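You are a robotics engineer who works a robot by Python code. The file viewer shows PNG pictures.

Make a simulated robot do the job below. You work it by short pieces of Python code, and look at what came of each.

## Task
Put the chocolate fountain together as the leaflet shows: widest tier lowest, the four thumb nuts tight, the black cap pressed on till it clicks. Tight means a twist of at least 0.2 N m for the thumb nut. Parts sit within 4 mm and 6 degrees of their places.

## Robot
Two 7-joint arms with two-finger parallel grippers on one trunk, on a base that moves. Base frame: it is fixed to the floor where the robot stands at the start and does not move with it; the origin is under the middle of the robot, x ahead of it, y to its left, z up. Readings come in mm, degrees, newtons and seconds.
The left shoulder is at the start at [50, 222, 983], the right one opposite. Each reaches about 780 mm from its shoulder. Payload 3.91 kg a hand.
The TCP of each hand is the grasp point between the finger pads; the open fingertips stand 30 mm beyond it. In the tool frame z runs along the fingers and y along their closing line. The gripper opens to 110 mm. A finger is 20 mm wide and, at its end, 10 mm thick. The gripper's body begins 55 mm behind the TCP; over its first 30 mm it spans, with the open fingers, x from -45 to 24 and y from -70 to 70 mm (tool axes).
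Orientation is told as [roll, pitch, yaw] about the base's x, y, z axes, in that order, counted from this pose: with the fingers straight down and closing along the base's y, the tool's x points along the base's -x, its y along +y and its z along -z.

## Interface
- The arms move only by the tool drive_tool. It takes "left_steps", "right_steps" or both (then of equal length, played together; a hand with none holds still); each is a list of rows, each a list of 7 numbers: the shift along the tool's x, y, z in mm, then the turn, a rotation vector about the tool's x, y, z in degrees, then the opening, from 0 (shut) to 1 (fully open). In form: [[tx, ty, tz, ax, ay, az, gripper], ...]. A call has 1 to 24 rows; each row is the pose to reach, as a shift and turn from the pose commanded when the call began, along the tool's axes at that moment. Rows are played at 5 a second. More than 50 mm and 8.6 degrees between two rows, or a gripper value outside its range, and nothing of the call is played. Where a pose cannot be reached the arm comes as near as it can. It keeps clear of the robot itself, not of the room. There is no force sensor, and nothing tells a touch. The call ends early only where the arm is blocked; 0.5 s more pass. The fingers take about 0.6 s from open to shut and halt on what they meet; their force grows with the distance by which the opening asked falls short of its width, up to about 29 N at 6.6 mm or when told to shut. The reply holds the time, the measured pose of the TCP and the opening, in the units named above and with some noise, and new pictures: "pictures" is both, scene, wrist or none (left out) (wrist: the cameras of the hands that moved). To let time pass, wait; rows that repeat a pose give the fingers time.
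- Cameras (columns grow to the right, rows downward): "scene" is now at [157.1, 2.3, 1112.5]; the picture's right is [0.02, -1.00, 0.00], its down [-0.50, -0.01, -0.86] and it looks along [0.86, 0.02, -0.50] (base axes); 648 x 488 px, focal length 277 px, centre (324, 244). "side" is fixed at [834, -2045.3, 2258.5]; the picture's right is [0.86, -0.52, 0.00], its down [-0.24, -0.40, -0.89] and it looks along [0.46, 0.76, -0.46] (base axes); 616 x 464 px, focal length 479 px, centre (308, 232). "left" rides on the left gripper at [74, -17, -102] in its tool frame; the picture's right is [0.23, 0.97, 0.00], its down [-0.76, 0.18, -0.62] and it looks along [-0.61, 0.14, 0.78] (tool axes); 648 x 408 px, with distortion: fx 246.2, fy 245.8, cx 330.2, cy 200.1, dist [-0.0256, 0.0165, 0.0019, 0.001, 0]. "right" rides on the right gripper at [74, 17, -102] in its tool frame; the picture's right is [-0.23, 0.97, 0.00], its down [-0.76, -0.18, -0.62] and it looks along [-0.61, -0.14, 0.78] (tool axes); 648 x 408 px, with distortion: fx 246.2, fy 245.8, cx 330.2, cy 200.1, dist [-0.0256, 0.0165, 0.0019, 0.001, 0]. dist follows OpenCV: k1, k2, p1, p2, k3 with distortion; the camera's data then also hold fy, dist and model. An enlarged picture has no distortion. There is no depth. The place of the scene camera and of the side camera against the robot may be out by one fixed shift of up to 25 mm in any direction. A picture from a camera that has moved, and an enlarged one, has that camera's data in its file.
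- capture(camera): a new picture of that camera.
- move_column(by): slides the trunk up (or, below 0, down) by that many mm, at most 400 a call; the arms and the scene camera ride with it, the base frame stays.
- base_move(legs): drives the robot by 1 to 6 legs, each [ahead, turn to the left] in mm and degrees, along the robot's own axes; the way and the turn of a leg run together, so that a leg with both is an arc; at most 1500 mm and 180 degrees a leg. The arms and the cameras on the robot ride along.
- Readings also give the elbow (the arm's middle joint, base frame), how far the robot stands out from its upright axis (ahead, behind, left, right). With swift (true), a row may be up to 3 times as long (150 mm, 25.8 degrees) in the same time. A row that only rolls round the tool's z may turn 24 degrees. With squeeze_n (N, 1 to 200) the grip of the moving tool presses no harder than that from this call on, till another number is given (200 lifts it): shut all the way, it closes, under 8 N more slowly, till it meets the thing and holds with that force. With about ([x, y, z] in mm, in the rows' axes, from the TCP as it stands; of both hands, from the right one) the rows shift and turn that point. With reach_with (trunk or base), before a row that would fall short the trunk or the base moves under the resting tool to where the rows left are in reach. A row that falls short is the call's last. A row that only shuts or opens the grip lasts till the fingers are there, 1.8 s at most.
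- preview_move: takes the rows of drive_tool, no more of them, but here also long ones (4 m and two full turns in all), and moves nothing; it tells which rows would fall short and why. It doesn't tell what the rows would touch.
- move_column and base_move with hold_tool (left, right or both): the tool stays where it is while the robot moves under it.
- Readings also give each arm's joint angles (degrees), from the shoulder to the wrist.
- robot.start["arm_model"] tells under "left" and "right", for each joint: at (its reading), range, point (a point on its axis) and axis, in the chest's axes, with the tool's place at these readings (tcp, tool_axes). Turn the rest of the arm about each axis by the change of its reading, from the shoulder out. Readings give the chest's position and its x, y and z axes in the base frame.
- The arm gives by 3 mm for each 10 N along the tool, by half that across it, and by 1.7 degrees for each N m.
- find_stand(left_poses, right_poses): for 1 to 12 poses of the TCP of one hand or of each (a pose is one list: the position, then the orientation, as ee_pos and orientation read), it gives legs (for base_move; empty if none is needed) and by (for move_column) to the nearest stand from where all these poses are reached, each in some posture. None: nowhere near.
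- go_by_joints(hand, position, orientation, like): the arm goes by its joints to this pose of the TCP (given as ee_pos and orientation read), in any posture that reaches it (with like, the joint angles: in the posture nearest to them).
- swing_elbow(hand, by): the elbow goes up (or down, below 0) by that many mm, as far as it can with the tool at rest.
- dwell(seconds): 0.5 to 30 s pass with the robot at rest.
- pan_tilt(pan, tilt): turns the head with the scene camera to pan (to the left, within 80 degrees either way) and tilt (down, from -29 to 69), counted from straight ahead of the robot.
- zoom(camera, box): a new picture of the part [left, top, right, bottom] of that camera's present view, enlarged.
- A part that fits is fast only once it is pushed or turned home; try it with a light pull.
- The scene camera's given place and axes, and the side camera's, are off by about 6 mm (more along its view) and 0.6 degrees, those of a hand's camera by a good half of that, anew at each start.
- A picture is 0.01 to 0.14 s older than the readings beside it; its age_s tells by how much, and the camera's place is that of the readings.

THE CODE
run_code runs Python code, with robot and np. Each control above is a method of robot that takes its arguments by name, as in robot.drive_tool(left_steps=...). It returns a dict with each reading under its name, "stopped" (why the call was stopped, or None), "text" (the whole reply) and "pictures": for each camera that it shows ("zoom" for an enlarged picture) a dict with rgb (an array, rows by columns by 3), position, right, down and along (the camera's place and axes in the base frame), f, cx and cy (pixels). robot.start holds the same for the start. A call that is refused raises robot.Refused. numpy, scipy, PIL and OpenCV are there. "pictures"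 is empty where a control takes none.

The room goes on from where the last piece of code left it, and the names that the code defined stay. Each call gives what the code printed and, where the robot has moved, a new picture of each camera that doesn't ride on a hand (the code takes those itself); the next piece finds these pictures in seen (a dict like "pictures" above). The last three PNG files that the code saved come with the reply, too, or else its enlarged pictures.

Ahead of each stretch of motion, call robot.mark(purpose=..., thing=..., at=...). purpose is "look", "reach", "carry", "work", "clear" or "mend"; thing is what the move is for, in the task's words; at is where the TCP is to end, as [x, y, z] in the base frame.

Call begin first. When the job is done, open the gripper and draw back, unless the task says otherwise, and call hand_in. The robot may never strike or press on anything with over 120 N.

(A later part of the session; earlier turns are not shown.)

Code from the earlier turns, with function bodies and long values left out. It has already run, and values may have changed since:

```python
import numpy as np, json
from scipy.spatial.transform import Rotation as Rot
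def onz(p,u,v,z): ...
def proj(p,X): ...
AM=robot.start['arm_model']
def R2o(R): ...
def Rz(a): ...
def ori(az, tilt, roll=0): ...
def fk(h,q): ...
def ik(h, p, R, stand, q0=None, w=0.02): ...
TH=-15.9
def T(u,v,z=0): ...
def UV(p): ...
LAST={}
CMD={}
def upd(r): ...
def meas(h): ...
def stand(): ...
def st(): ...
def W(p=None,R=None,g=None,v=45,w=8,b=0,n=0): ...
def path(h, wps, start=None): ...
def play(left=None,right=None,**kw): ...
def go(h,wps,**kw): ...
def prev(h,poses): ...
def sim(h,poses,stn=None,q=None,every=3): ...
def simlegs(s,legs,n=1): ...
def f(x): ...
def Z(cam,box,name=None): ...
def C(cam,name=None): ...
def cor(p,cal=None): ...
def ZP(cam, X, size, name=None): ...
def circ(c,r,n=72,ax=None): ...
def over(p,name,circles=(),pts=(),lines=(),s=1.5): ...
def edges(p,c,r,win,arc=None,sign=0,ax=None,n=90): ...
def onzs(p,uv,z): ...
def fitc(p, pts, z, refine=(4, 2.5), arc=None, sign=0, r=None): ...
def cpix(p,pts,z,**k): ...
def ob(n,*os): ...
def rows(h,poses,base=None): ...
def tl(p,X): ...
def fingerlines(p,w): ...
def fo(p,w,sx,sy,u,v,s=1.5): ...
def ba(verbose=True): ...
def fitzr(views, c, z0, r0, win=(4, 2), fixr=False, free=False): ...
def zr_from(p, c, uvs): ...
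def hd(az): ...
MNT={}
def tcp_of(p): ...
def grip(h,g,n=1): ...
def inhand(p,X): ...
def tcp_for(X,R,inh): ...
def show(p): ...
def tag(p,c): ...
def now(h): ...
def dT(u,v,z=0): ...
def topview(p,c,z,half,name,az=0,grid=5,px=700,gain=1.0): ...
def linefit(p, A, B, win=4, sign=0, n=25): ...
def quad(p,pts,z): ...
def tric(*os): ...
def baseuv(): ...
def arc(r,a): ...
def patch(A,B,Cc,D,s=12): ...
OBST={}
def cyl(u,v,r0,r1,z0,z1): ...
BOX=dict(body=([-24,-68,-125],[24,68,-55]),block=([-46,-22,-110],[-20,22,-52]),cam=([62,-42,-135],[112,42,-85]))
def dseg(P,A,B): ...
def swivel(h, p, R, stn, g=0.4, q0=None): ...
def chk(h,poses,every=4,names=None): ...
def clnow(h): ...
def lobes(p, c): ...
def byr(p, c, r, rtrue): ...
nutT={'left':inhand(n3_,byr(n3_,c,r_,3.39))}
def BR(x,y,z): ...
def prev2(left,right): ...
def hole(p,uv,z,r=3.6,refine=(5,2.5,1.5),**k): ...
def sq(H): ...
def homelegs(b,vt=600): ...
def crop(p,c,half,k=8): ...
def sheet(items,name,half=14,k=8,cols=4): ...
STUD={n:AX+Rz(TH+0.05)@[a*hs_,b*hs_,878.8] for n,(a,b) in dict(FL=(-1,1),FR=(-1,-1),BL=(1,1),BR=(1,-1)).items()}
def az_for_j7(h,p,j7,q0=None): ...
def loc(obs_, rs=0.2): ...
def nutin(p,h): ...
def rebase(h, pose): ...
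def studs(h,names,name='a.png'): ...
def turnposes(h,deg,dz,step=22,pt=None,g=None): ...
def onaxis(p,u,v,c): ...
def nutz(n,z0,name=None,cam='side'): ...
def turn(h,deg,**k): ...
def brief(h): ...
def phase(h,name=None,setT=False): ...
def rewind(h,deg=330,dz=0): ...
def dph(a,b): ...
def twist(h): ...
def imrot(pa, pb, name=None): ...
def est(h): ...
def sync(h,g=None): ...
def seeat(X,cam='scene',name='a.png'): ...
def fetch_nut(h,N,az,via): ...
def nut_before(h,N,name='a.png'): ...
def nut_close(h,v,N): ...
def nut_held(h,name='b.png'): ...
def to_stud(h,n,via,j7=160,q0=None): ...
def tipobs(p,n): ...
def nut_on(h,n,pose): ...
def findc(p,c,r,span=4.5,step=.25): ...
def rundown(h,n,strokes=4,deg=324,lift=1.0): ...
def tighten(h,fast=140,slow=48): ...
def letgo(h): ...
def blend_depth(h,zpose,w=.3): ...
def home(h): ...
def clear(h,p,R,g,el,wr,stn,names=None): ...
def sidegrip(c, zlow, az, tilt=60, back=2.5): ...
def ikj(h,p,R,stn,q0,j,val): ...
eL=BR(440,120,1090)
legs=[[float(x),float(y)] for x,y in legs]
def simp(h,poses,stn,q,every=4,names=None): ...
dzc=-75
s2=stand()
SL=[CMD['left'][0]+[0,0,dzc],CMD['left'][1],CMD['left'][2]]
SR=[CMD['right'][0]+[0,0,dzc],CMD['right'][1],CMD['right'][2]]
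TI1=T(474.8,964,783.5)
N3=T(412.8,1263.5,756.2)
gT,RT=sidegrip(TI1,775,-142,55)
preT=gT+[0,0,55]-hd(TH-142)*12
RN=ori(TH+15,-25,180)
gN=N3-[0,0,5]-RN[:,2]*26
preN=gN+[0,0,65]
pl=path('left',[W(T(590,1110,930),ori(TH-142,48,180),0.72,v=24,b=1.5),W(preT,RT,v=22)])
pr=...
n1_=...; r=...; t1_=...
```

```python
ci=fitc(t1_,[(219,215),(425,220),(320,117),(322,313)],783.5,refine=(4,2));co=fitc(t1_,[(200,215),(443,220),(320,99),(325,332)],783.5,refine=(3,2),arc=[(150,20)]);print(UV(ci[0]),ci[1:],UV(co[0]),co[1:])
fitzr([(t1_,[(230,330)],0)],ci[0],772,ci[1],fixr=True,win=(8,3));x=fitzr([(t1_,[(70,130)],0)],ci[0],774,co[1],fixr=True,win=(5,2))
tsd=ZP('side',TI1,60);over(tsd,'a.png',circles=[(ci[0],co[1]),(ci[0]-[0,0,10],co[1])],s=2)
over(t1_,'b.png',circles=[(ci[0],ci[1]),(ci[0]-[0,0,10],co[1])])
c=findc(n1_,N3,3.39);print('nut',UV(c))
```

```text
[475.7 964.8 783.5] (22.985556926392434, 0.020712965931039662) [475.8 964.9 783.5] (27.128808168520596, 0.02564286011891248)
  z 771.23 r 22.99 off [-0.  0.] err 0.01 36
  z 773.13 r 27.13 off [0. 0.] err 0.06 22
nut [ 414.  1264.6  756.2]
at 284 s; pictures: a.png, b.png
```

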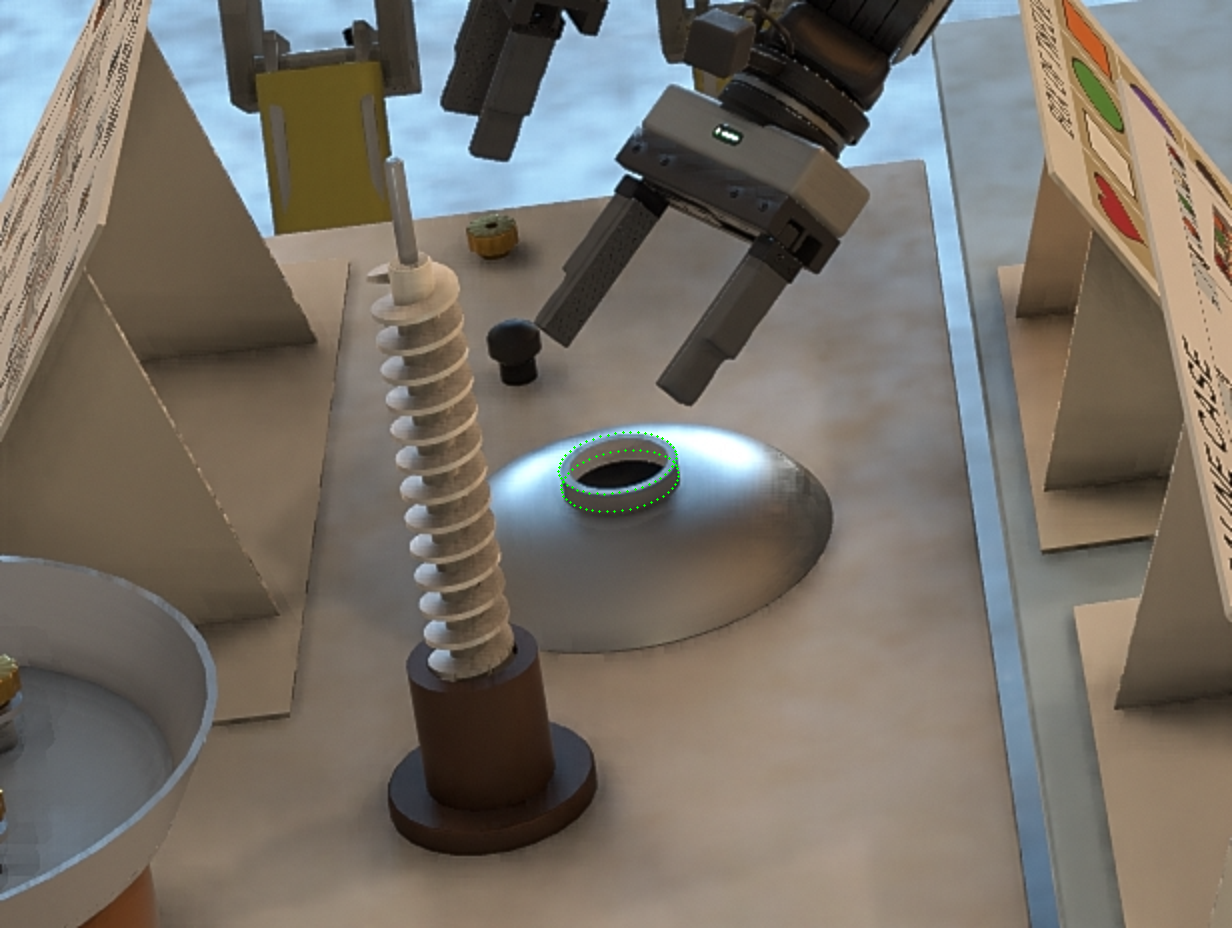

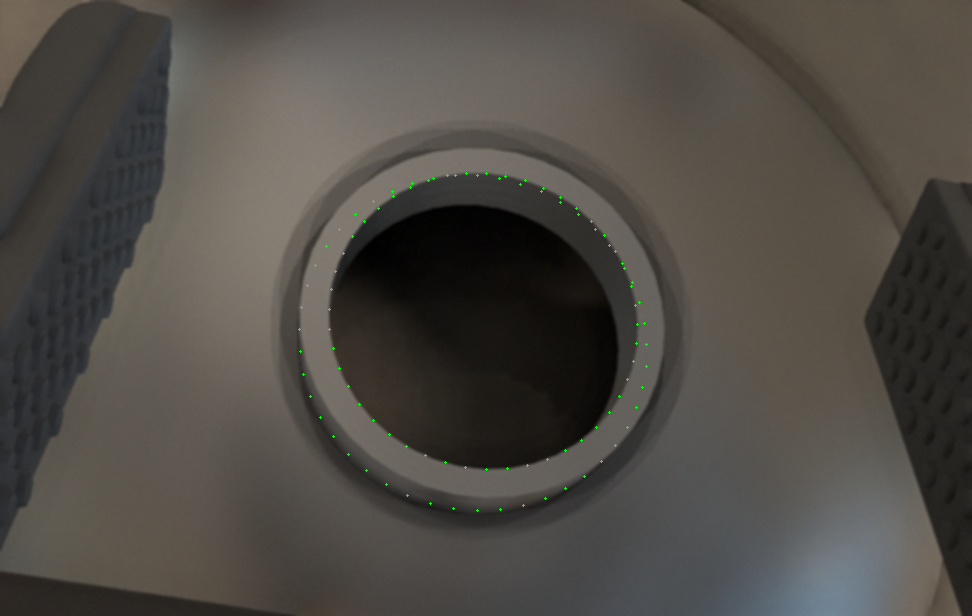

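```python
TI1=ci[0].copy();N3=c.copy();rebase('left',t1_['tcp']);rebase('right',n1_['tcp'])
gT,RT=sidegrip(TI1,775,-142,55);gN=N3-[0,0,5]-RN[:,2]*26
pl=path('left',[W(gT+[0,0,20],RT,0.68,v=16,b=.5),W(gT,v=8)]);pr=path('right',[W(gN+[0,0,20],RN,0.42,v=16,b=.5),W(gN,v=8)])
robot.mark(purpose='reach',thing='widest tier (left hand) and last thumb nut (right hand)',at=gT.round().tolist())
r=play(left=pl,right=pr);st();clnow('right')
def collar(h,X,name='a.png',r=23.0,size=80,arc=None):
    p=ZP(h,X,size);c=findc(p,X,r,span=5,step=.4);c,r_,e=fitc(p,proj(cor(p),circ(c,r,16)),c[2],refine=(4,2),arc=arc);over(p,name,circles=[(c,r_)],s=1);v=inhand(p,byr(p,c,r_,r));print('  collar',UV(c),'r',round(r_,2),round(e,3),'in hand',v.round(2));return v
def rel(h,v,R=None):
    # the part's top centre against the fingertips' low corner: along the hand's heading, to its left, up
    R=est(h)[1] if R is None else R;d=R@(v-[-10,0,30]);f=R[:,2]*[1,1,0];f/=np.linalg.norm(f);return np.array([d@f,d@np.cross([0,0,1],f),d[2]]).round(2)
vT=collar('left',TI1);print(rel('left',vT));vN=nut_before('right',N3,'b.png')
```

```text
left [1385.8, 349.6, 799.7] uv [487.2 975.4] [0.6, 55.2, 22.6] w 75.0 q [60.0, 15.5, -76.7, 41.9, -64.0, 28.4, -60.6] elb [ 710. 1324. 1006.] dev [-1.2  0.8 -0.7] [0.2 0.3 0. ]
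right [1404.9, 646.3, 779.0] uv [ 424.3 1266. ] [0.2, -24.8, 179.2] w 45.6 q [87.1, -8.5, -126.5, 85.9, -94.6, 78.4, -7.5] elb [ 268. 1286. 1122.] dev [-0.7 -1.3  4.2] [-0.2 -0.2  0.2]
t 285.8 base [1505.0, 990.3, -105.2] chest [1505.8, 990.8, 1148.1] head [0.0, 57.9]
right clearance (34, 'leaflet', 'fore')
  collar [476.4 966.  783.5] r 22.93 0.02 in hand [-4.19 -1.61 22.41]
[-2.93  1.65  9.09]
  nut at [ 413.3 1265.1  756.2] in hand [-0.55 -0.98 24.14]
at 286 s; pictures: scene, side, a.png, b.png
```

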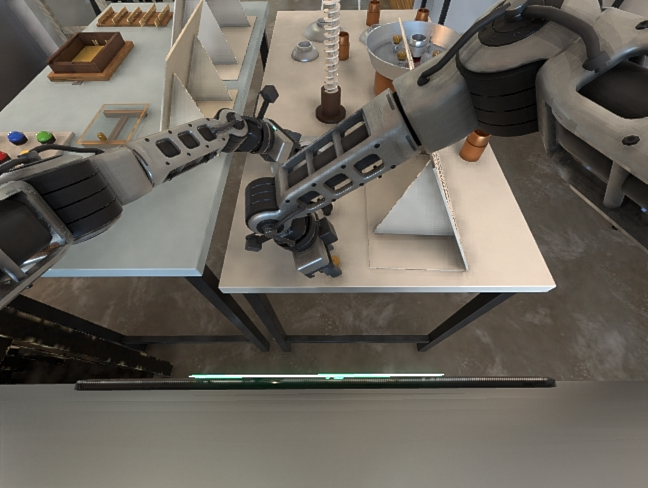

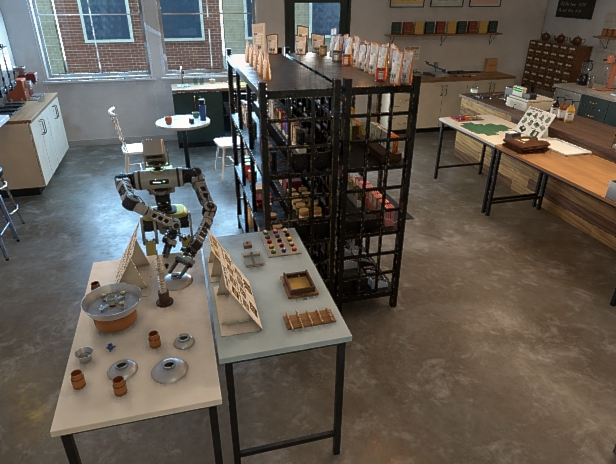

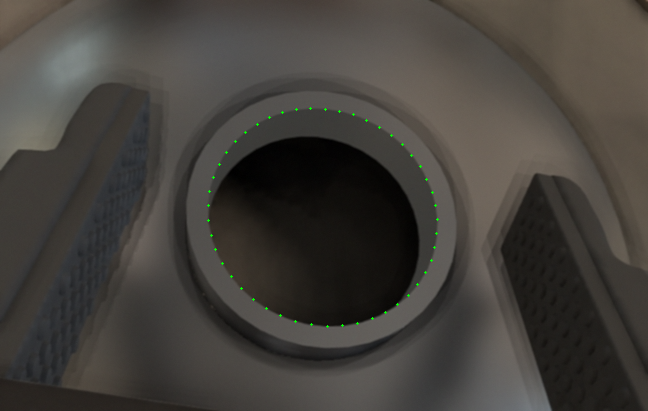

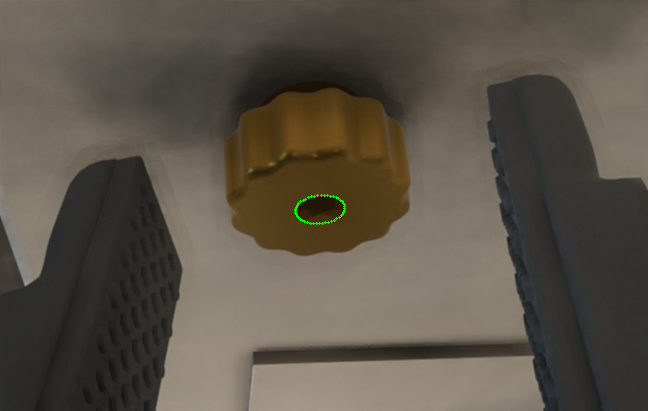

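```python
pL,RL,_=CMD['left'];pL=pL+RL@[0,vT[1],0];pR,RR,_=CMD['right'];pR=pR+RR@[0,vN[1],0]+[0,0,-2.6]
r=play(left=[(pL,RL,0.58),(pL,RL,0)],right=[(pR,RR,0.3),(pR,RR,0)],squeeze_n=200);st()
vT=collar('left',TI1);print(rel('left',vT));tierT=vT;tierN=est('left')[1].T@[0,0,1.]
a_,R_=now('right');nutN=R_.T@[0,0,1.];nutT['right']=inhand(C('right'),N3)
p=ZP('right',N3,34);c=findc(p,N3,3.39);c,r_,e=fitc(p,proj(cor(p),circ(c,3.39,12)),c[2],refine=(2.5,1.5));print(UV(c),r_,inhand(p,c),inhand(p,byr(p,c,r_,3.39)),est('right')[0][2]-a_[2]);over(p,'b.png',circles=[(c,r_),(c,12.7),(c-[0,0,10],12.7)]);nh0=p
```

```text
left [1386.4, 348.0, 801.6] uv [488.2 974. ] [0.3, 55.2, 22.3] w 52.9 q [60.1, 15.5, -76.5, 41.6, -63.9, 28.6, -60.9] elb [ 712. 1326. 1008.] dev [-1.2  0.7  1.2] [ 0.1  0.3 -0. ]
right [1405.3, 646.5, 777.1] uv [ 424.6 1266.3] [0.3, -24.9, 179.2] w 24.6 q [85.8, -7.9, -125.3, 85.8, -96.3, 79.8, -7.5] elb [ 268. 1284. 1116.] dev [-0.4 -2.1  4.9] [-0.3 -0.1  0.2]
t 286.8 base [1505.0, 990.3, -105.2] chest [1505.8, 990.9, 1147.6] head [0.0, 57.9]
  collar [475.9 965.4 783.5] r 23.02 0.025 in hand [-4.13  0.06 22.86]
[-2.51 -0.03  8.89]
[ 413.  1263.6  756.2] 3.363054167859436 [-2.1894067  -0.07530436 23.82885253] [-2.82583272 -0.22758201 24.8698843 ] 0.10531178538349195
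at 287 s; pictures: scene, side, a.png, b.png
```

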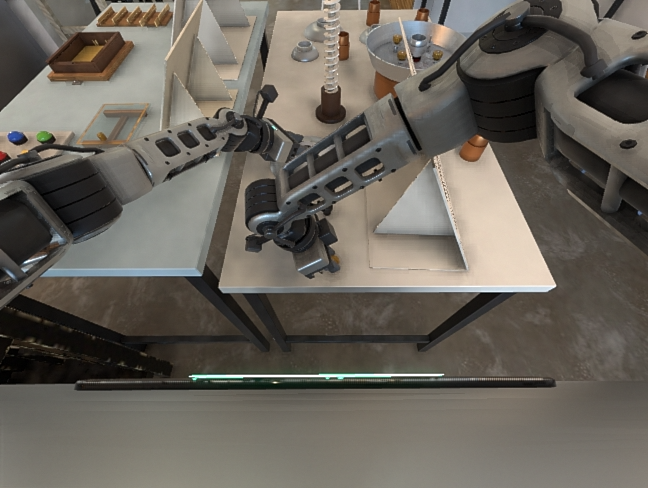

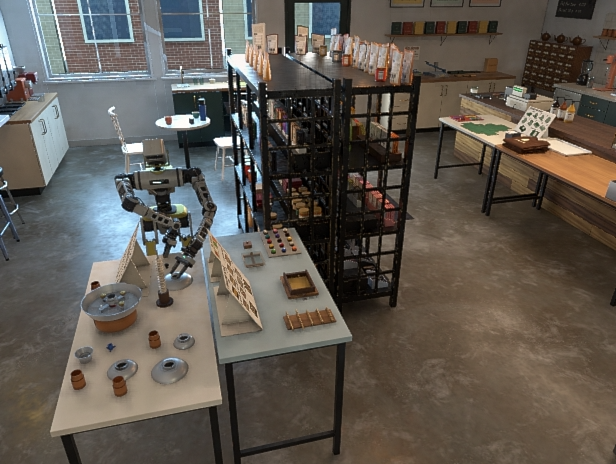

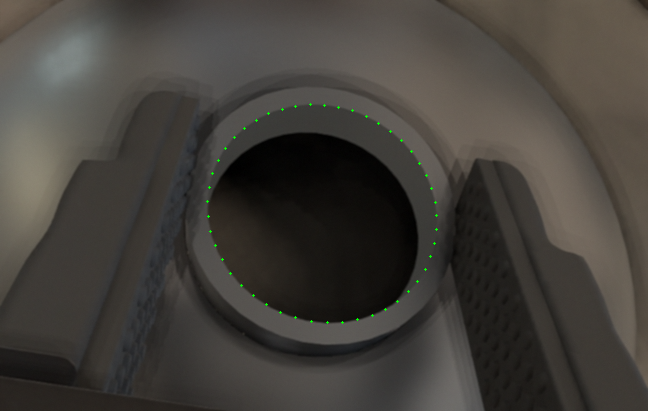

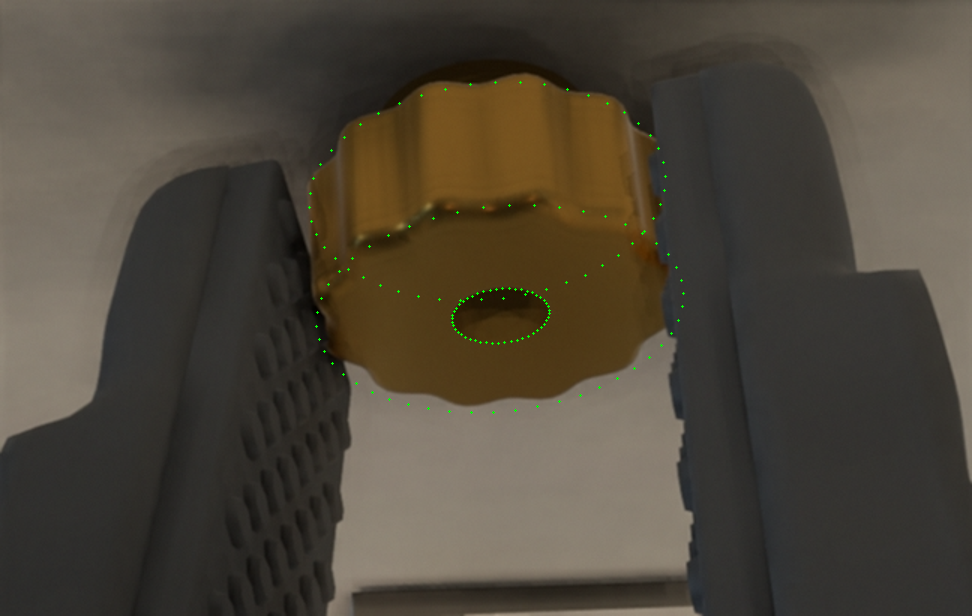

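```python
nutT['right']=np.array([-2.5,-0.15,24.3]);sync('left');sync('right');hdg=stand()[2]
def tilt_of(R): return np.degrees(np.arccos(-R[2,2]))
tT=tilt_of(CMD['left'][1]);print(tT,tierN,nutN)
def lev(az,n):
    # orientation with the tool's x side toward azimuth az that keeps the held part's axis n (tool frame) upright
    R=ori(az,np.degrees(np.arctan2(n[0],-n[2])),180);return Rot.align_vectors([[0,0,1]],[R@n])[0].as_matrix()@R
p0=CMD['left'][0].copy();eL=BR(400,220,1050)
pl=path('left',[W(p0+[0,0,20],v=8,b=.5),W(p0+dT(10,15,130),v=26,b=2),W(eL,lev(hdg-48,tierN),v=28)]);chk('left',pl,5)
p0=CMD['right'][0].copy();eR=BR(335,-130,1075)
pr=path('right',[W(p0+[0,0,22],v=12,b=.5),W(p0+dT(0,10,270),lev(hdg+135,nutN),v=38,b=1.5),W(eR,lev(hdg+165,nutN),v=30)]);chk('right',pr,3)
print(prev2(pl,pr))
```

```text
55.18271030542944 [ 0.82096943  0.00351387 -0.57096133] [-0.42123957  0.00438793 -0.90693879]
  0 [ 61.  16. -78.  44. -65.  28. -58.] 0.0 el [ 718. 1321. 1011.] (100, 'leaf2', 'wrist')
  5 [ 74.  29. -89.  67. -74.  27. -31.] 0.0 el [ 780. 1319. 1076.] (95, 'leaf2', 'body')
  10 [ 86.  52. -96. 101. -90.  26.  -5.] 0.0 el [ 875. 1382. 1131.] (112, 'shelf', 'elbow')
  15 [ 92.  78. -94. 126. -89.  33.  -2.] 0.0 el [ 938. 1500. 1149.] (50, 'shelf', 'elbow')
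  17 [ 94.  89. -92. 133. -82.  37.  -8.] 0.0 el [ 947. 1558. 1149.] (41, 'shelf', 'elbow')
 worst (41, 'shelf', 'elbow', 17)
every row is in reach
  0 [  87.   -7. -124.   87.  -95.   81.   -7.] 0.0 el [ 262. 1281. 1123.] (34, 'leaflet', 'fore')
  3 [ 100.   -3. -117.  100.  -91.   86.  -13.] 0.0 el [ 243. 1280. 1188.] (93, 'leaflet', 'fore')
  6 [ 112.    3. -105.  109.  -84.   93.  -27.] 0.0 el [ 213. 1295. 1256.] (104, 'leaflet', 'f2')
  9 [119.  16. -98. 121. -83.  95. -45.] 0.0 el [ 143. 1315. 1285.] (64, 'leaflet', 'f2')
  12 [121.  40. -95. 136. -87.  92. -70.] 0.0 el [  32. 1362. 1269.] (41, 'leaflet', 'f1')
 worst (34, 'leaflet', 'fore', 0)
every row is in reach
every row is in reach
True
at 287 s; pictures: scene, side
```

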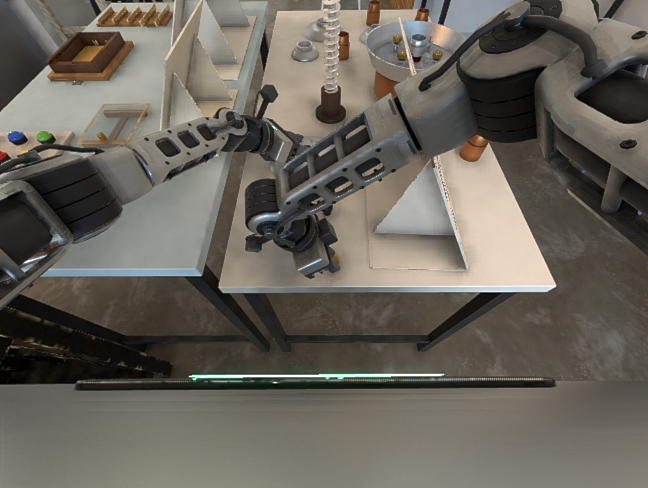

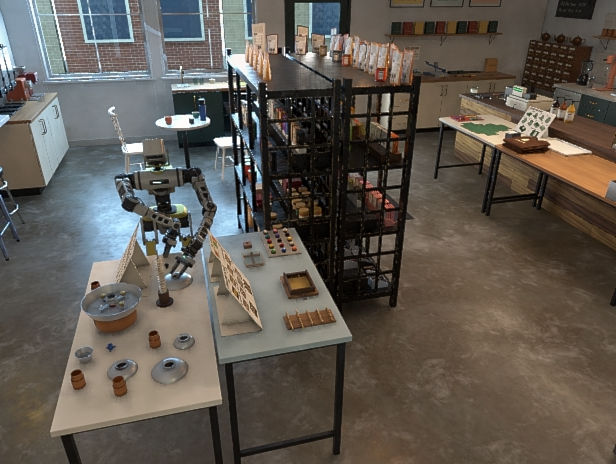

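```python
st();print(CMD);print(BOX, MNT);print({k:v.shape for k,v in OBST.items()});print(AM['left']['range'],AM['right']['range'])
C('scene','a.png');Z('side',[150,100,450,326],'b.png');C('left','c.png')
```

```text
left [1386.4, 348.0, 801.6] uv [488.2 974. ] [0.3, 55.2, 22.3] w 52.9 q [60.1, 15.5, -76.5, 41.6, -63.9, 28.6, -60.9] elb [ 712. 1326. 1008.] dev [-0.5 -0.6  0.8] [-0.  0. -0.]
right [1405.3, 646.5, 777.1] uv [ 424.6 1266.3] [0.3, -24.9, 179.2] w 24.6 q [85.8, -7.9, -125.3, 85.8, -96.3, 79.8, -7.5] elb [ 268. 1284. 1116.] dev [-0.  -0.2  0.1] [-0.  -0.   0.1]
t 286.8 base [1505.0, 990.3, -105.2] chest [1505.8, 990.9, 1147.6] head [0.0, 57.9]
{'left': [array([1386.90879018,  348.58158347,  800.8330664 ]), array([[-0.52792541, -0.37624133, -0.76140477],
       [-0.21749473,  0.92651504, -0.30702757],
       [ 0.82096943,  0.00351387, -0.57096133]]), 0], 'right': [array([1405.32968279,  646.72099699,  776.99468821]), array([[ 0.90689645, -0.01275043, -0.42116061],
       [-0.01348854, -0.99990827,  0.0012265 ],
       [-0.42113762,  0.00456854, -0.90698524]]), 0]}
{'body': ([-24, -68, -125], [24, 68, -55]), 'block': ([-46, -22, -110], [-20, 22, -52]), 'cam': ([62, -42, -135], [112, 42, -85])} {'left': (array([  74.,  -17., -102.]), array([[ 2.276e-01, -7.618e-01, -6.066e-01],
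       [ 9.738e-01,  1.781e-01,  1.416e-01],
       [ 2.000e-04, -6.228e-01,  7.823e-01]])), 'right': (array([  74.,   17., -102.]), array([[-0.2261, -0.7623, -0.6066],
       [ 0.9741, -0.1782, -0.1391],
       [-0.0021, -0.6222,  0.7829]]))}
{'leaflet': (1665, 3), 'bowl': (1240, 3), 'auger': (554, 3), 'shelf': (1260, 3), 'tubeL': (153, 3), 'leaf2': (1970, 3)}
[[-66.0, 170.0], [-23.0, 147.0], [-147.0, 147.0], [2.0, 144.0], [-164.0, 164.0], [-115.0, 115.0], [-172.0, 172.0]] [[-66.0, 170.0], [-23.0, 147.0], [-147.0, 147.0], [2.0, 144.0], [-164.0, 164.0], [-115.0, 115.0], [-172.0, 172.0]]
at 287 s; pictures: a.png, b.png, c.png
```

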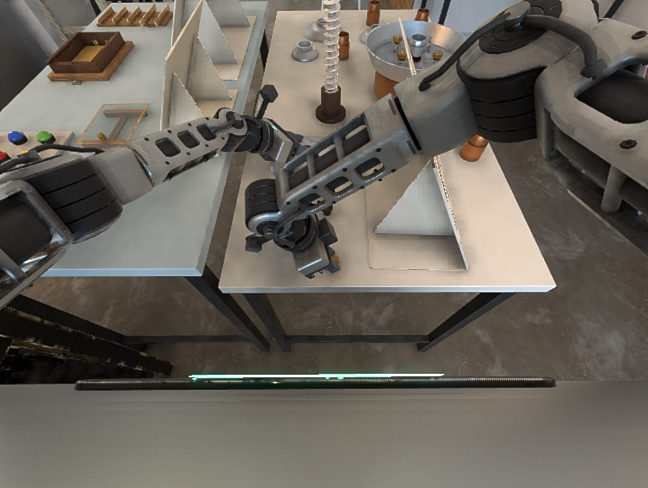

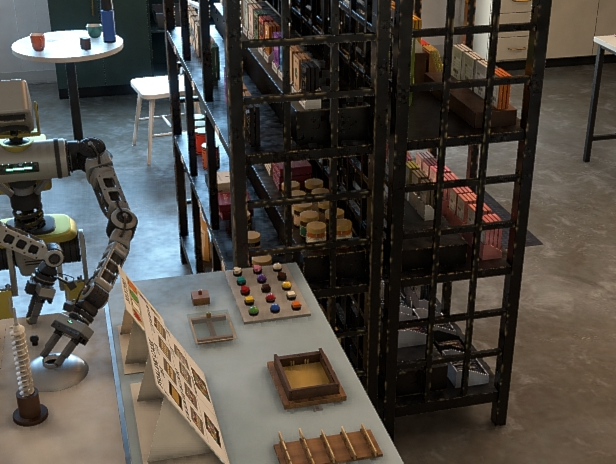

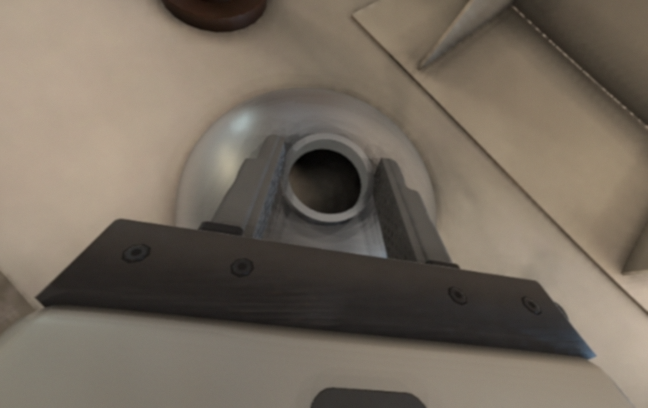

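```python
print(len(pl),len(pr))
for i in range(0,len(pl),2): print(i,UV(pl[i][0]).round(),np.round(R2o(pl[i][1])))
for i in range(0,len(pr),2): print(i,UV(pr[i][0]).round(),np.round(R2o(pr[i][1])))
print(UV(pl[-1][0]),UV(pr[-1][0]),R2o(pl[-1][1]),R2o(pr[-1][1]))
print({k:v for k,v in LAST.items() if k not in ('text','arm_model')})
```

```text
18 13
0 [489. 975. 809.] [ 0. 55. 22.]
2 [490. 976. 834.] [ 0. 55. 22.]
4 [494. 984. 885.] [ 0. 55. 22.]
6 [ 506. 1001.  927.] [ 0. 55. 22.]
8 [ 529. 1037.  954.] [ 0. 55. 23.]
10 [ 556. 1079.  976.] [ 0. 55. 24.]
12 [ 584. 1122.  997.] [ 0. 55. 25.]
14 [ 611. 1164. 1018.] [ 0. 55. 26.]
16 [ 638. 1206. 1039.] [ 0. 55. 27.]
0 [ 425. 1266.  789.] [  0. -25. 179.]
2 [ 425. 1268.  843.] [   0.  -25. -175.]
4 [ 425. 1271.  919.] [   0.  -25. -166.]
6 [ 424. 1274.  995.] [   0.  -25. -157.]
8 [ 404. 1278. 1047.] [   0.  -25. -146.]
10 [ 354. 1283. 1063.] [   0.  -25. -133.]
12 [ 301. 1288. 1075.] [   0.  -25. -120.]
[ 651.8 1227.8 1050. ] [ 301.  1288.5 1075. ] [ 0.35261093 55.18195569 27.08948398] [   0.27720502  -24.91287137 -120.31677047]
{'stopped': None, 'time': 286.8, 'left_ee_pos': [1386.4, 348.0, 801.6], 'left_orientation': [0.3, 55.2, 22.3], 'left_width': 52.9, 'left_joint angles': [60.1, 15.5, -76.5, 41.6, -63.9, 28.6, -60.9], 'left_elbow': [1698.4, 624.8, 1008.4], 'right_ee_pos': [1405.3, 646.5, 777.1], 'right_orientation': [0.3, -24.9, 179.2], 'right_width': 24.6, 'right_joint angles': [85.8, -7.9, -125.3, 85.8, -96.3, 79.8, -7.5], 'right_elbow': [1259.7, 705.9, 1115.6], 'trunk travel left (down, up)': [-390.0, 93.0], 'robot x, y, heading': [1505.0, 990.3, -105.2], 'stands out': [699.0, 293.0, 350.0, 293.0], 'chest position': [1505.8, 990.9, 1147.6], 'chest axes': [[-0.2655, -0.9641, 0.0001], [0.9641, -0.2655, 0.0], [0.0001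, 0.0001, 1.0]], 'head pan, tilt': [0.0, 57.9], "left joints allow a turn about the tool's z of": [110.0, -280.0], "right joints allow a turn about the tool's z of": [180.0, -160.0], 'stopped in leg 6': "the robot was blocked (the scanner: something stands in the base's way); the commanded pose is now the measured one", 'cut short': 'leg 4'}
at 287 s; pictures: none, as the robot has not moved
```

```python
def tierpts(p,R,inh,n,r=97,hgt=45):
    c=p+R@inh;ax=R@n;return np.vstack([circ(c-ax*hgt,r,36,ax),circ(c-ax*20,r*.7,24,ax),c[None]])
from scipy.spatial import cKDTree
KD={k:cKDTree(v) for k,v in OBST.items()}
def route(legs,items,dz=0,n=10):
    # items: (h,p,R,g,el,wr,extra points) at the present stand
    s0=stand();b=baseuv();out=[]
    for u,v,a in np.vstack([b[None],simlegs(b,legs,n)]):
        o=T(u,v,0);Q=Rz(a+TH-s0[2]);mv=lambda X:(np.array(X)-[s0[0],s0[1],0])@Q.T+o+[0,0,dz];stn=[o[0],o[1],a+TH,s0[3]+dz]
        for h,p,R,g,el,wr,ex in items:
            out.append((*clear(h,mv(p),Q@R,g,mv(el),mv(wr),stn),h,round(u),round(v),round(a)))
            if ex is not None: out.append((*min((round(KD[k].query(mv(ex))[0].min()),k) for k in KD),'load',h,round(u),round(v),round(a)))
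    out.sort();seen_=set()
    for o in out:
        if o[1:4] not in seen_ and o[0]<130: seen_.add(o[1:4]);print('   ',o)
print(tierN,nutN, baseuv(), homelegs(baseuv()))
p0,R0,_=CMD['left'];stn=stand()
qr_,or_=simp('right',pr,stn,LAST['right_joint angles'],every=0)
for e,daz in (((400,220,1050),5),((470,140,1050),5),((440,150,1050),15),((420,160,1030),25),((430,120,1040),10),((400,150,1040),20)):
    eL=BR(*e);Rl=lev(TH-142+daz,tierN)
    pl=path('left',[W(p0+[0,0,25],v=10,b=.5),W(p0+[0,0,120]+dT(5,10),v=28,b=2),W(eL,Rl,v=40)])
    print(e,daz,UV(eL).round());ql_,ol_=simp('left',pl,stn,LAST['left_joint angles'],every=0)
    route(homelegs(baseuv()),[('left',eL,Rl,.48,ol_[-1][0],ol_[-1][1],tierpts(eL,Rl,tierT,tierN)),('right',pr[-1][0],pr[-1][1],.22,or_[-1][0],or_[-1][1],None)],dz=75)
```

```text
[ 0.82096943  0.00351387 -0.57096133] [-0.42123957  0.00438793 -0.90693879] [ 426.3 1624.2  -89.3] [[-171.443692423403, 89.3], [-294.30820933735026, 0.0], [-628.3185307179587, 90.0], [-827.856129908123, 0.0], [149.22565104551518, -90.0]]
  12 [121.  40. -95. 136. -87.  92. -70.] 0.0 el [  32. 1362. 1269.] (41, 'leaflet', 'f1')
 worst (34, 'leaflet', 'fore', 0)
(400, 220, 1050) 5 [ 652. 1228. 1050.]
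  13 [ 94.  89. -91. 133. -82.  37.  -7.] 0.0 el [ 947. 1558. 1149.] (41, 'shelf', 'elbow')
 worst (41, 'shelf', 'elbow', 13)
    (38, 'shelf', 'elbow', 'left', 425, 1641, -80)
    (87, 'leaflet', 'load', 'left', -283, 600, 0)
    (116, 'leaflet', 'f1', 'right', 426, 1624, -89)
    (118, 'leaflet', 'f2', 'right', 425, 1641, -80)
    (123, 'shelf', 'load', 'left', 381, 1712, -36)
(470, 140, 1050) 5 [ 573. 1157. 1050.]
  11 [  95.   66.  -94.  122. -100.   35.   16.] 0.0 el [ 914. 1441. 1159.] (73, 'shelf', 'elbow')
 worst (73, 'shelf', 'elbow', 11)
    (47, 'shelf', 'elbow', 'left', 421, 1658, -71)
    (71, 'leaflet', 'load', 'left', -298, 599, 9)
    (106, 'shelf', 'load', 'left', 366, 1721, -27)
    (116, 'leaflet', 'f1', 'right', 426, 1624, -89)
    (118, 'leaflet', 'f2', 'right', 425, 1641, -80)
(440, 150, 1050) 15 [ 582. 1187. 1050.]
  12 [  88.   70.  -86.  133. -119.   44.   39.] 0.0 el [ 923. 1460. 1146.] (65, 'shelf', 'elbow')
 worst (65, 'shelf', 'elbow', 12)
    (43, 'shelf', 'elbow', 'left', 421, 1658, -71)
    (87, 'leaflet', 'load', 'left', -283, 600, 0)
    (116, 'leaflet', 'f1', 'right', 426, 1624, -89)
    (118, 'leaflet', 'f2', 'right', 425, 1641, -80)
    (126, 'shelf', 'load', 'left', 366, 1721, -27)
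(420, 160, 1030) 25 [ 592. 1207. 1030.]
  12 [  77.   71.  -78.  141. -136.   55.   56.] 0.0 el [ 926. 1467. 1125.] (62, 'shelf', 'elbow')
 worst (62, 'shelf', 'elbow', 12)
    (44, 'shelf', 'elbow', 'left', 421, 1658, -71)
    (80, 'leaflet', 'load', 'left', -283, 600, 0)
    (116, 'leaflet', 'f1', 'right', 426, 1624, -89)
    (118, 'leaflet', 'f2', 'right', 425, 1641, -80)
(430, 120, 1040) 10 [ 552. 1196. 1040.]
  12 [  88.   66.  -87.  134. -121.   43.   39.] 0.0 el [ 915. 1442. 1143.] (73, 'shelf', 'elbow')
 worst (73, 'shelf', 'elbow', 12)
    (46, 'shelf', 'elbow', 'left', 421, 1658, -71)
    (96, 'leaflet', 'load', 'left', -298, 599, 9)
    (116, 'leaflet', 'f1', 'right', 426, 1624, -89)
    (118, 'leaflet', 'f2', 'right', 425, 1641, -80)
(400, 150, 1040) 20 [ 582. 1227. 1040.]
  13 [  83.   72.  -82.  143. -129.   51.   51.] 3.7 el [ 929. 1473. 1136.] (58, 'shelf', 'elbow')
 worst (58, 'shelf', 'elbow', 13)
    (42, 'shelf', 'elbow', 'left', 421, 1658, -71)
    (105, 'leaflet', 'load', 'left', -283, 600, 0)
    (116, 'leaflet', 'f1', 'right', 426, 1624, -89)
    (118, 'leaflet', 'f2', 'right', 425, 1641, -80)
at 287 s; pictures: none, as the robot has not moved
```

```python
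p=C('side');pts=[T(u,v,0) for u in range(-1200,1201,400) for v in range(0,2801,400)]
b=baseuv();lg=homelegs(b);tr=np.vstack([b[None],simlegs(b,lg,8)]);ln=[(T(*a[:2],0),T(*c[:2],0)) for a,c in zip(tr,tr[1:])]
over(p,'a.png',pts=[x for x in pts if ((x-np.array(p['position']))@p['along'])>500],lines=ln,s=2.2)
for X in [T(-400,1600,0),T(-800,1600,0),T(0,2000,0),T(-800,400,0)]: print(UV(X),proj(cor(p),X)[0]*2.2)
```

```text
[-400. 1600.    0.] [134.37983113 743.77103093]
[-800. 1600.    0.] [ -2.50289247 764.76190434]
[  -0. 2000.    0.] [272.56848753 656.59069884]
[-800.  400.    0.] [-163.79851236 1120.80054703]
at 287 s; pictures: a.png
```

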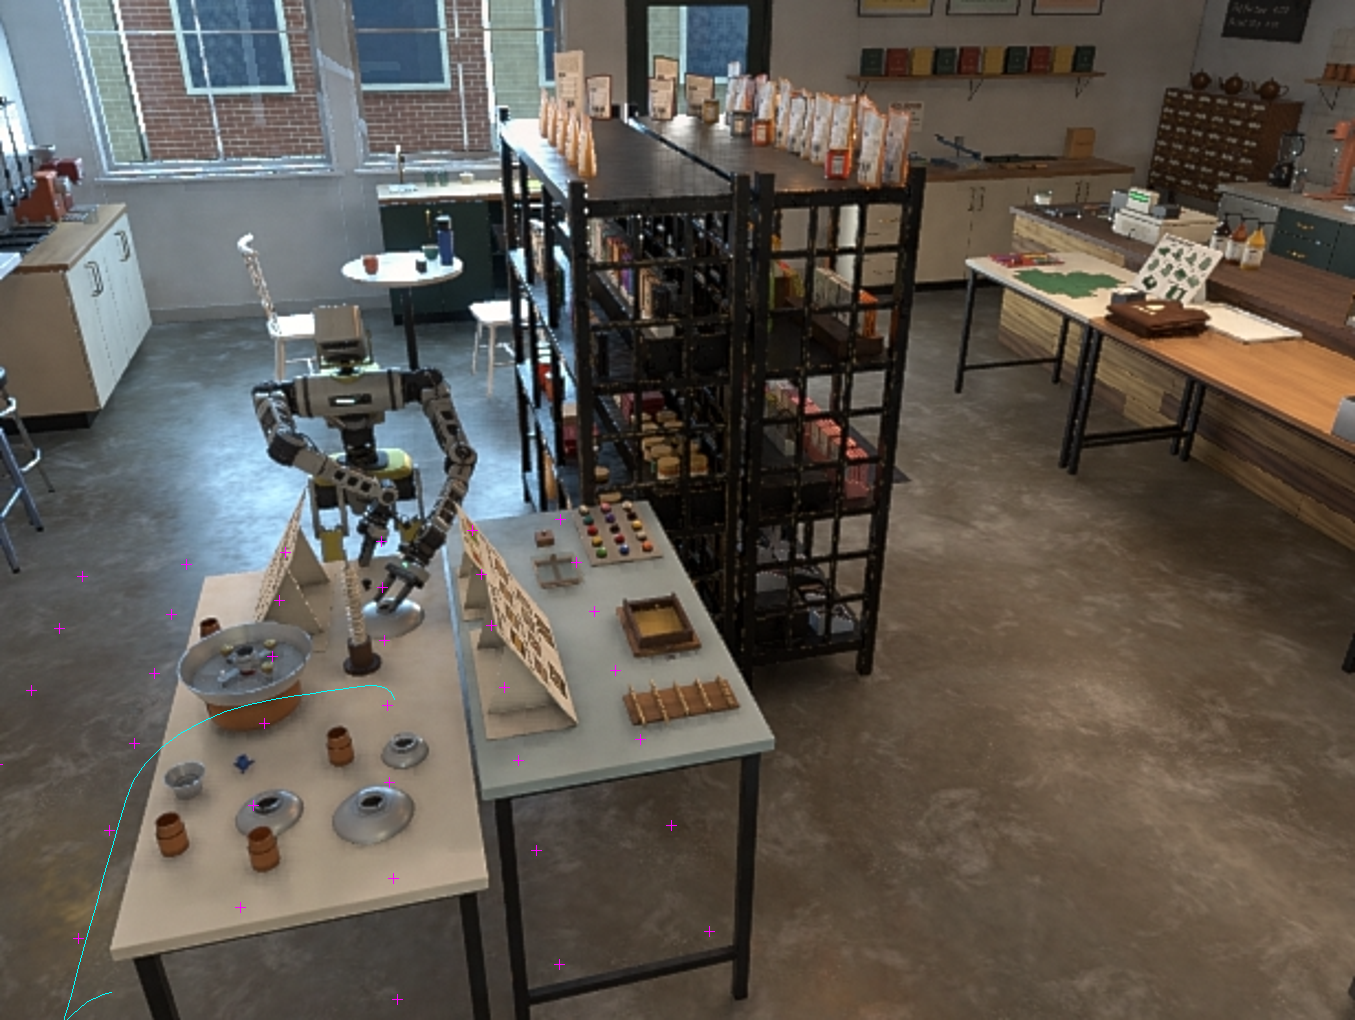

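```python
eL=BR(470,140,1050);Rl=lev(TH-142+5,tierN);p0=CMD['left'][0].copy()
pl=path('left',[W(p0+[0,0,25],v=9,b=.5),W(p0+[0,0,120]+dT(5,10),v=28,b=2),W(eL,Rl,v=38)])
print(len(pl),len(pr),[round(x[0][2]) for x in pl],[round(x[0][2]) for x in pr])
if prev2(pl,pr):
    robot.mark(purpose='carry',thing='widest tier and thumb nut',at=eL.round().tolist())
    play(left=pl[:3],right=pr[:3]);st()
    a_,R_=now('left');v=collar('left',a_+R_@tierT,'a.png');nutT0=nutT['right'].copy();nut_held('right','b.png');ZP('side',a_,250,'c.png')
```

```text
13 13 [810, 819, 833, 860, 887, 912, 935, 955, 974, 993, 1012, 1031, 1050] [789, 807, 843, 881, 919, 957, 995, 1026, 1047, 1057, 1063, 1069, 1075]
every row is in reach
left [1387.0, 349.6, 830.6] uv [488.4 975.7] [0.4, 55.0, 22.4] w 52.9 q [64.1, 19.8, -81.1, 49.8, -67.2, 27.4, -50.9] elb [ 734. 1320. 1024.] dev [-0.5  0.4 -2.1] [ 0.1 -0.2 -0. ]
right [1405.9, 648.7, 842.9] uv [ 424.6 1268.6] [0.2, -25.0, -175.6] w 24.6 q [94.6, -4.9, -119.9, 95.2, -92.8, 84.0, -10.0] elb [ 253. 1280. 1160.] dev [ 0.1  0.3 -0.4] [ 0.1  0.1 -0.2]
t 287.9 base [1505.0, 990.3, -105.2] chest [1505.6, 990.4, 1147.6] head [0.0, 57.9]
  collar [476.9 965.5 814.9] r 23.03 0.027 in hand [-4.04  0.05 22.73]
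  held [[-2.83, -0.24, 24.84], [-2.83, -0.25, 24.85], [-2.86, -0.25, 24.89]] w 24.6
at 288 s; pictures: scene, side, a.png, b.png, c.png
```

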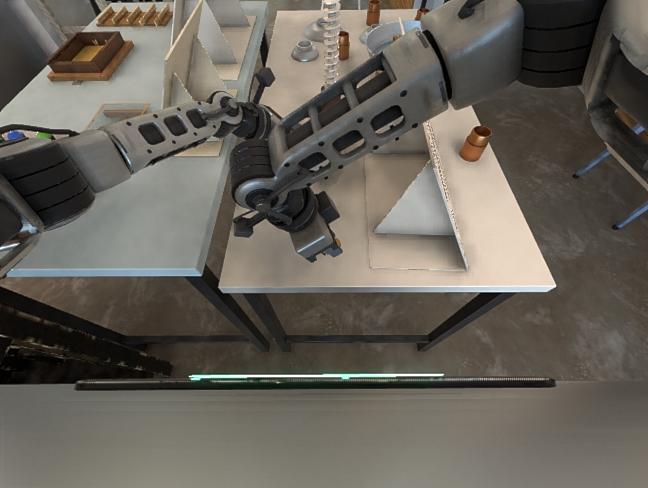

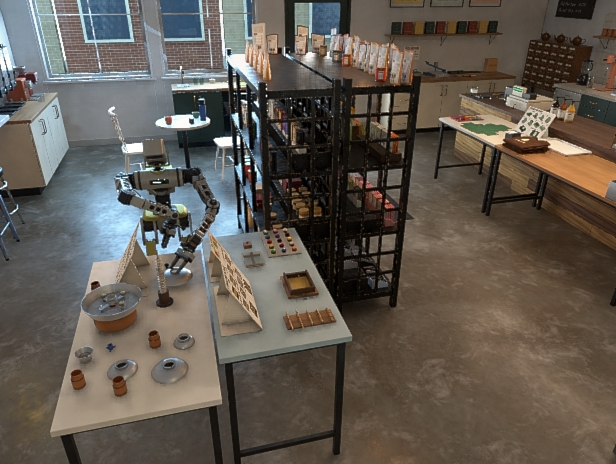

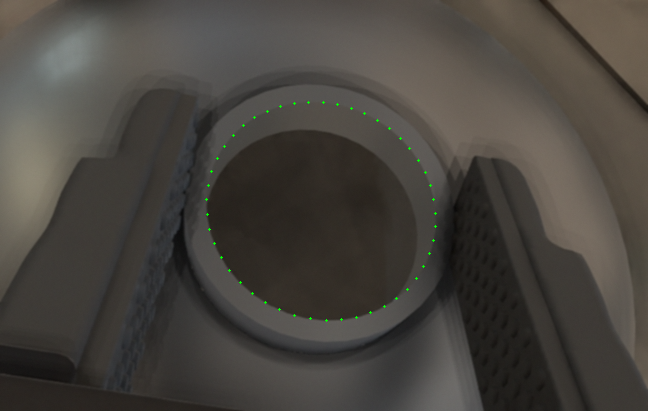

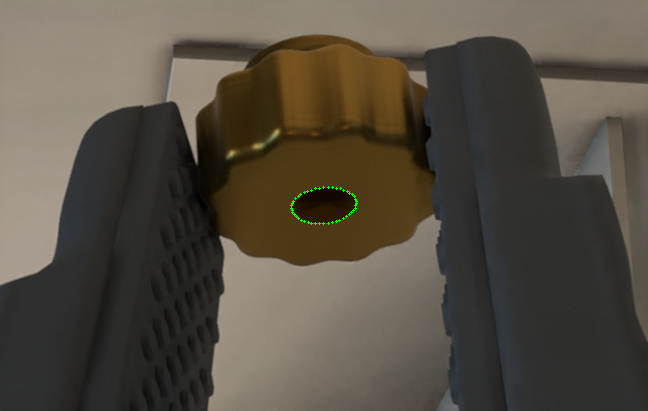

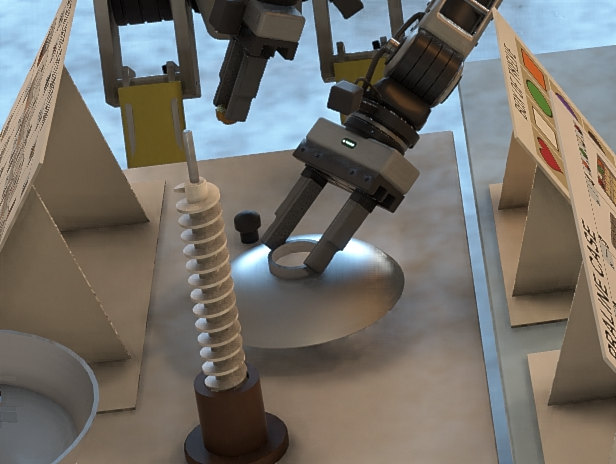

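```python
ps=cor(C('scene'));print([UV(onz(ps,u,v,0)).round() for u,v in((575,177),(615,227))])
play(left=pl[3:],right=pr[3:]);clnow('left');clnow('right')
print(LAST['trunk travel left (down, up)'])
r=upd(robot.move_column(by=75));sync('left');sync('right');st();print(LAST['trunk travel left (down, up)'],LAST['stands out'])
```

```text
[array([-1092.,   288.,     0.]), array([-1130.,   660.,     0.])]
left clearance (74, 'shelf', 'elbow')
right clearance (40, 'leaflet', 'f2')
[-390.0, 93.0]
left [1517.0, 499.7, 1121.2] uv [ 572.3 1155.7] [0.6, 55.1, 27.7] w 52.9 q [99.0, 65.3, -98.4, 122.4, -100.4, 33.8, 16.8] elb [ 913. 1441. 1242.] dev [ 0.4 -0.1 -0.3] [0.  0.  0.1]
right [1293.1, 700.1, 1146.2] uv [ 302.  1287.1] [0.2, -24.9, -120.2] w 24.5 q [120.9, 39.6, -95.9, 135.8, -86.9, 91.1, -70.6] elb [  33. 1362. 1346.] dev [ 0.  -0.1  0.1] [-0.  -0.   0.1]
t 291.9 base [1505.0, 990.3, -105.2] chest [1506.3, 990.6, 1223.0] head [0.0, 57.9]
[-465.0, 18.0] [518.0, 293.0, 548.0, 457.0]
at 292 s; pictures: scene, side
```

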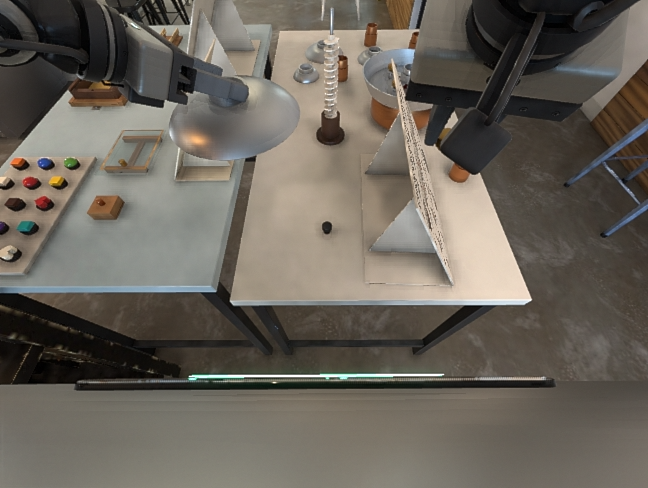

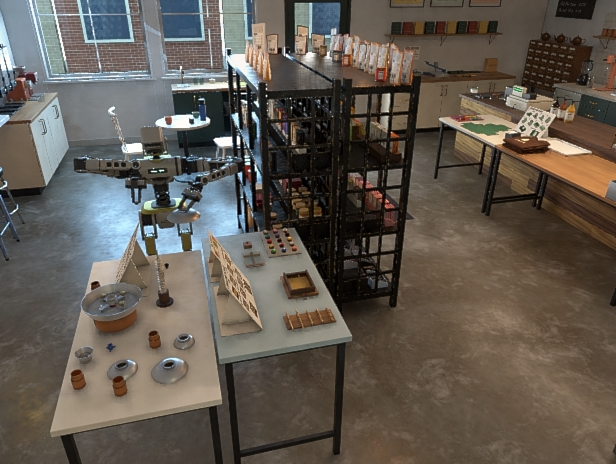

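```python
aB1=ZP('scene',T(414,768,900),370,'a.png');aB2=ZP('side',T(414,768,900),370,'b.png');cB1=ZP('scene',T(425,1133,755),60,'c.png');cB2=ZP('side',T(425,1133,755),60)
aB3=ZP('scene',T(414,768,1030),120);aB4=ZP('scene',T(414,768,800),120)
b=baseuv();print(b,{k:UV(v) for k,v in STUD.items()})
def fwdlegs(b,ut=-180,vt=600,uo=-420,r1=60,r2=370):
    l=[arc(-r1,-180-b[2])];s=simlegs(b,l)[-1];l+=[[s[0]-(uo+r2),0],arc(r2,90)];s=simlegs(b,l)[-1];r3=170;l+=[[s[1]-(vt+r3),0],arc(r3,90)];s=simlegs(b,l)[-1];l+=[[ut-s[0],0]]
    return [[float(a),float(c)] for a,c in l]
lg=fwdlegs(b);print(np.round(lg));print(simlegs(b,lg).round())
it=[]
for h in('left','right'):
    p_,R_=meas(h);P=fk(h,LAST[h+'_joint angles'])[2]@Rz(stand()[2]).T+[stand()[0],stand()[1],stand()[3]]
    it.append((h,p_,R_,LAST[h+'_width']/110,np.array(LAST[h+'_elbow']),P[5],tierpts(p_,R_,tierT,tierN) if h=='left' else None))
route(lg,it)
```

```text
[ 426.3 1624.2  -89.3] {'FL': array([130.6, 710.2, 878.8]), 'FR': array([130.7, 616.9, 878.8]), 'BL': array([223.9, 710.3, 878.8]), 'BR': array([224. , 617. , 878.8])}
[[-95. -91.]
 [536.   0.]
 [581.  90.]
 [545.   0.]
 [267.  90.]
 [ 70.   0.]]
[[ 486. 1685. -180.]
 [ -50. 1685. -180.]
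 [-420. 1315.  -90.]
 [-420.  770.  -90.]
 [-250.  600.    0.]
 [-180.  600.    0.]]
    (21, 'auger', 'load', 'left', -180, 600, 0)
    (56, 'leaflet', 'load', 'left', 433, 1652, -117)
    (76, 'shelf', 'elbow', 'left', 426, 1624, -89)
    (82, 'auger', 'f2', 'left', -180, 600, 0)
    (95, 'leaflet', 'f1', 'left', 433, 1652, -117)
    (97, 'leaflet', 'f2', 'left', 437, 1660, -126)
    (111, 'leaflet', 'block', 'left', 444, 1667, -135)
    (112, 'leaflet', 'f1', 'right', 426, 1624, -89)
at 292 s; pictures: a.png, b.png, c.png
```

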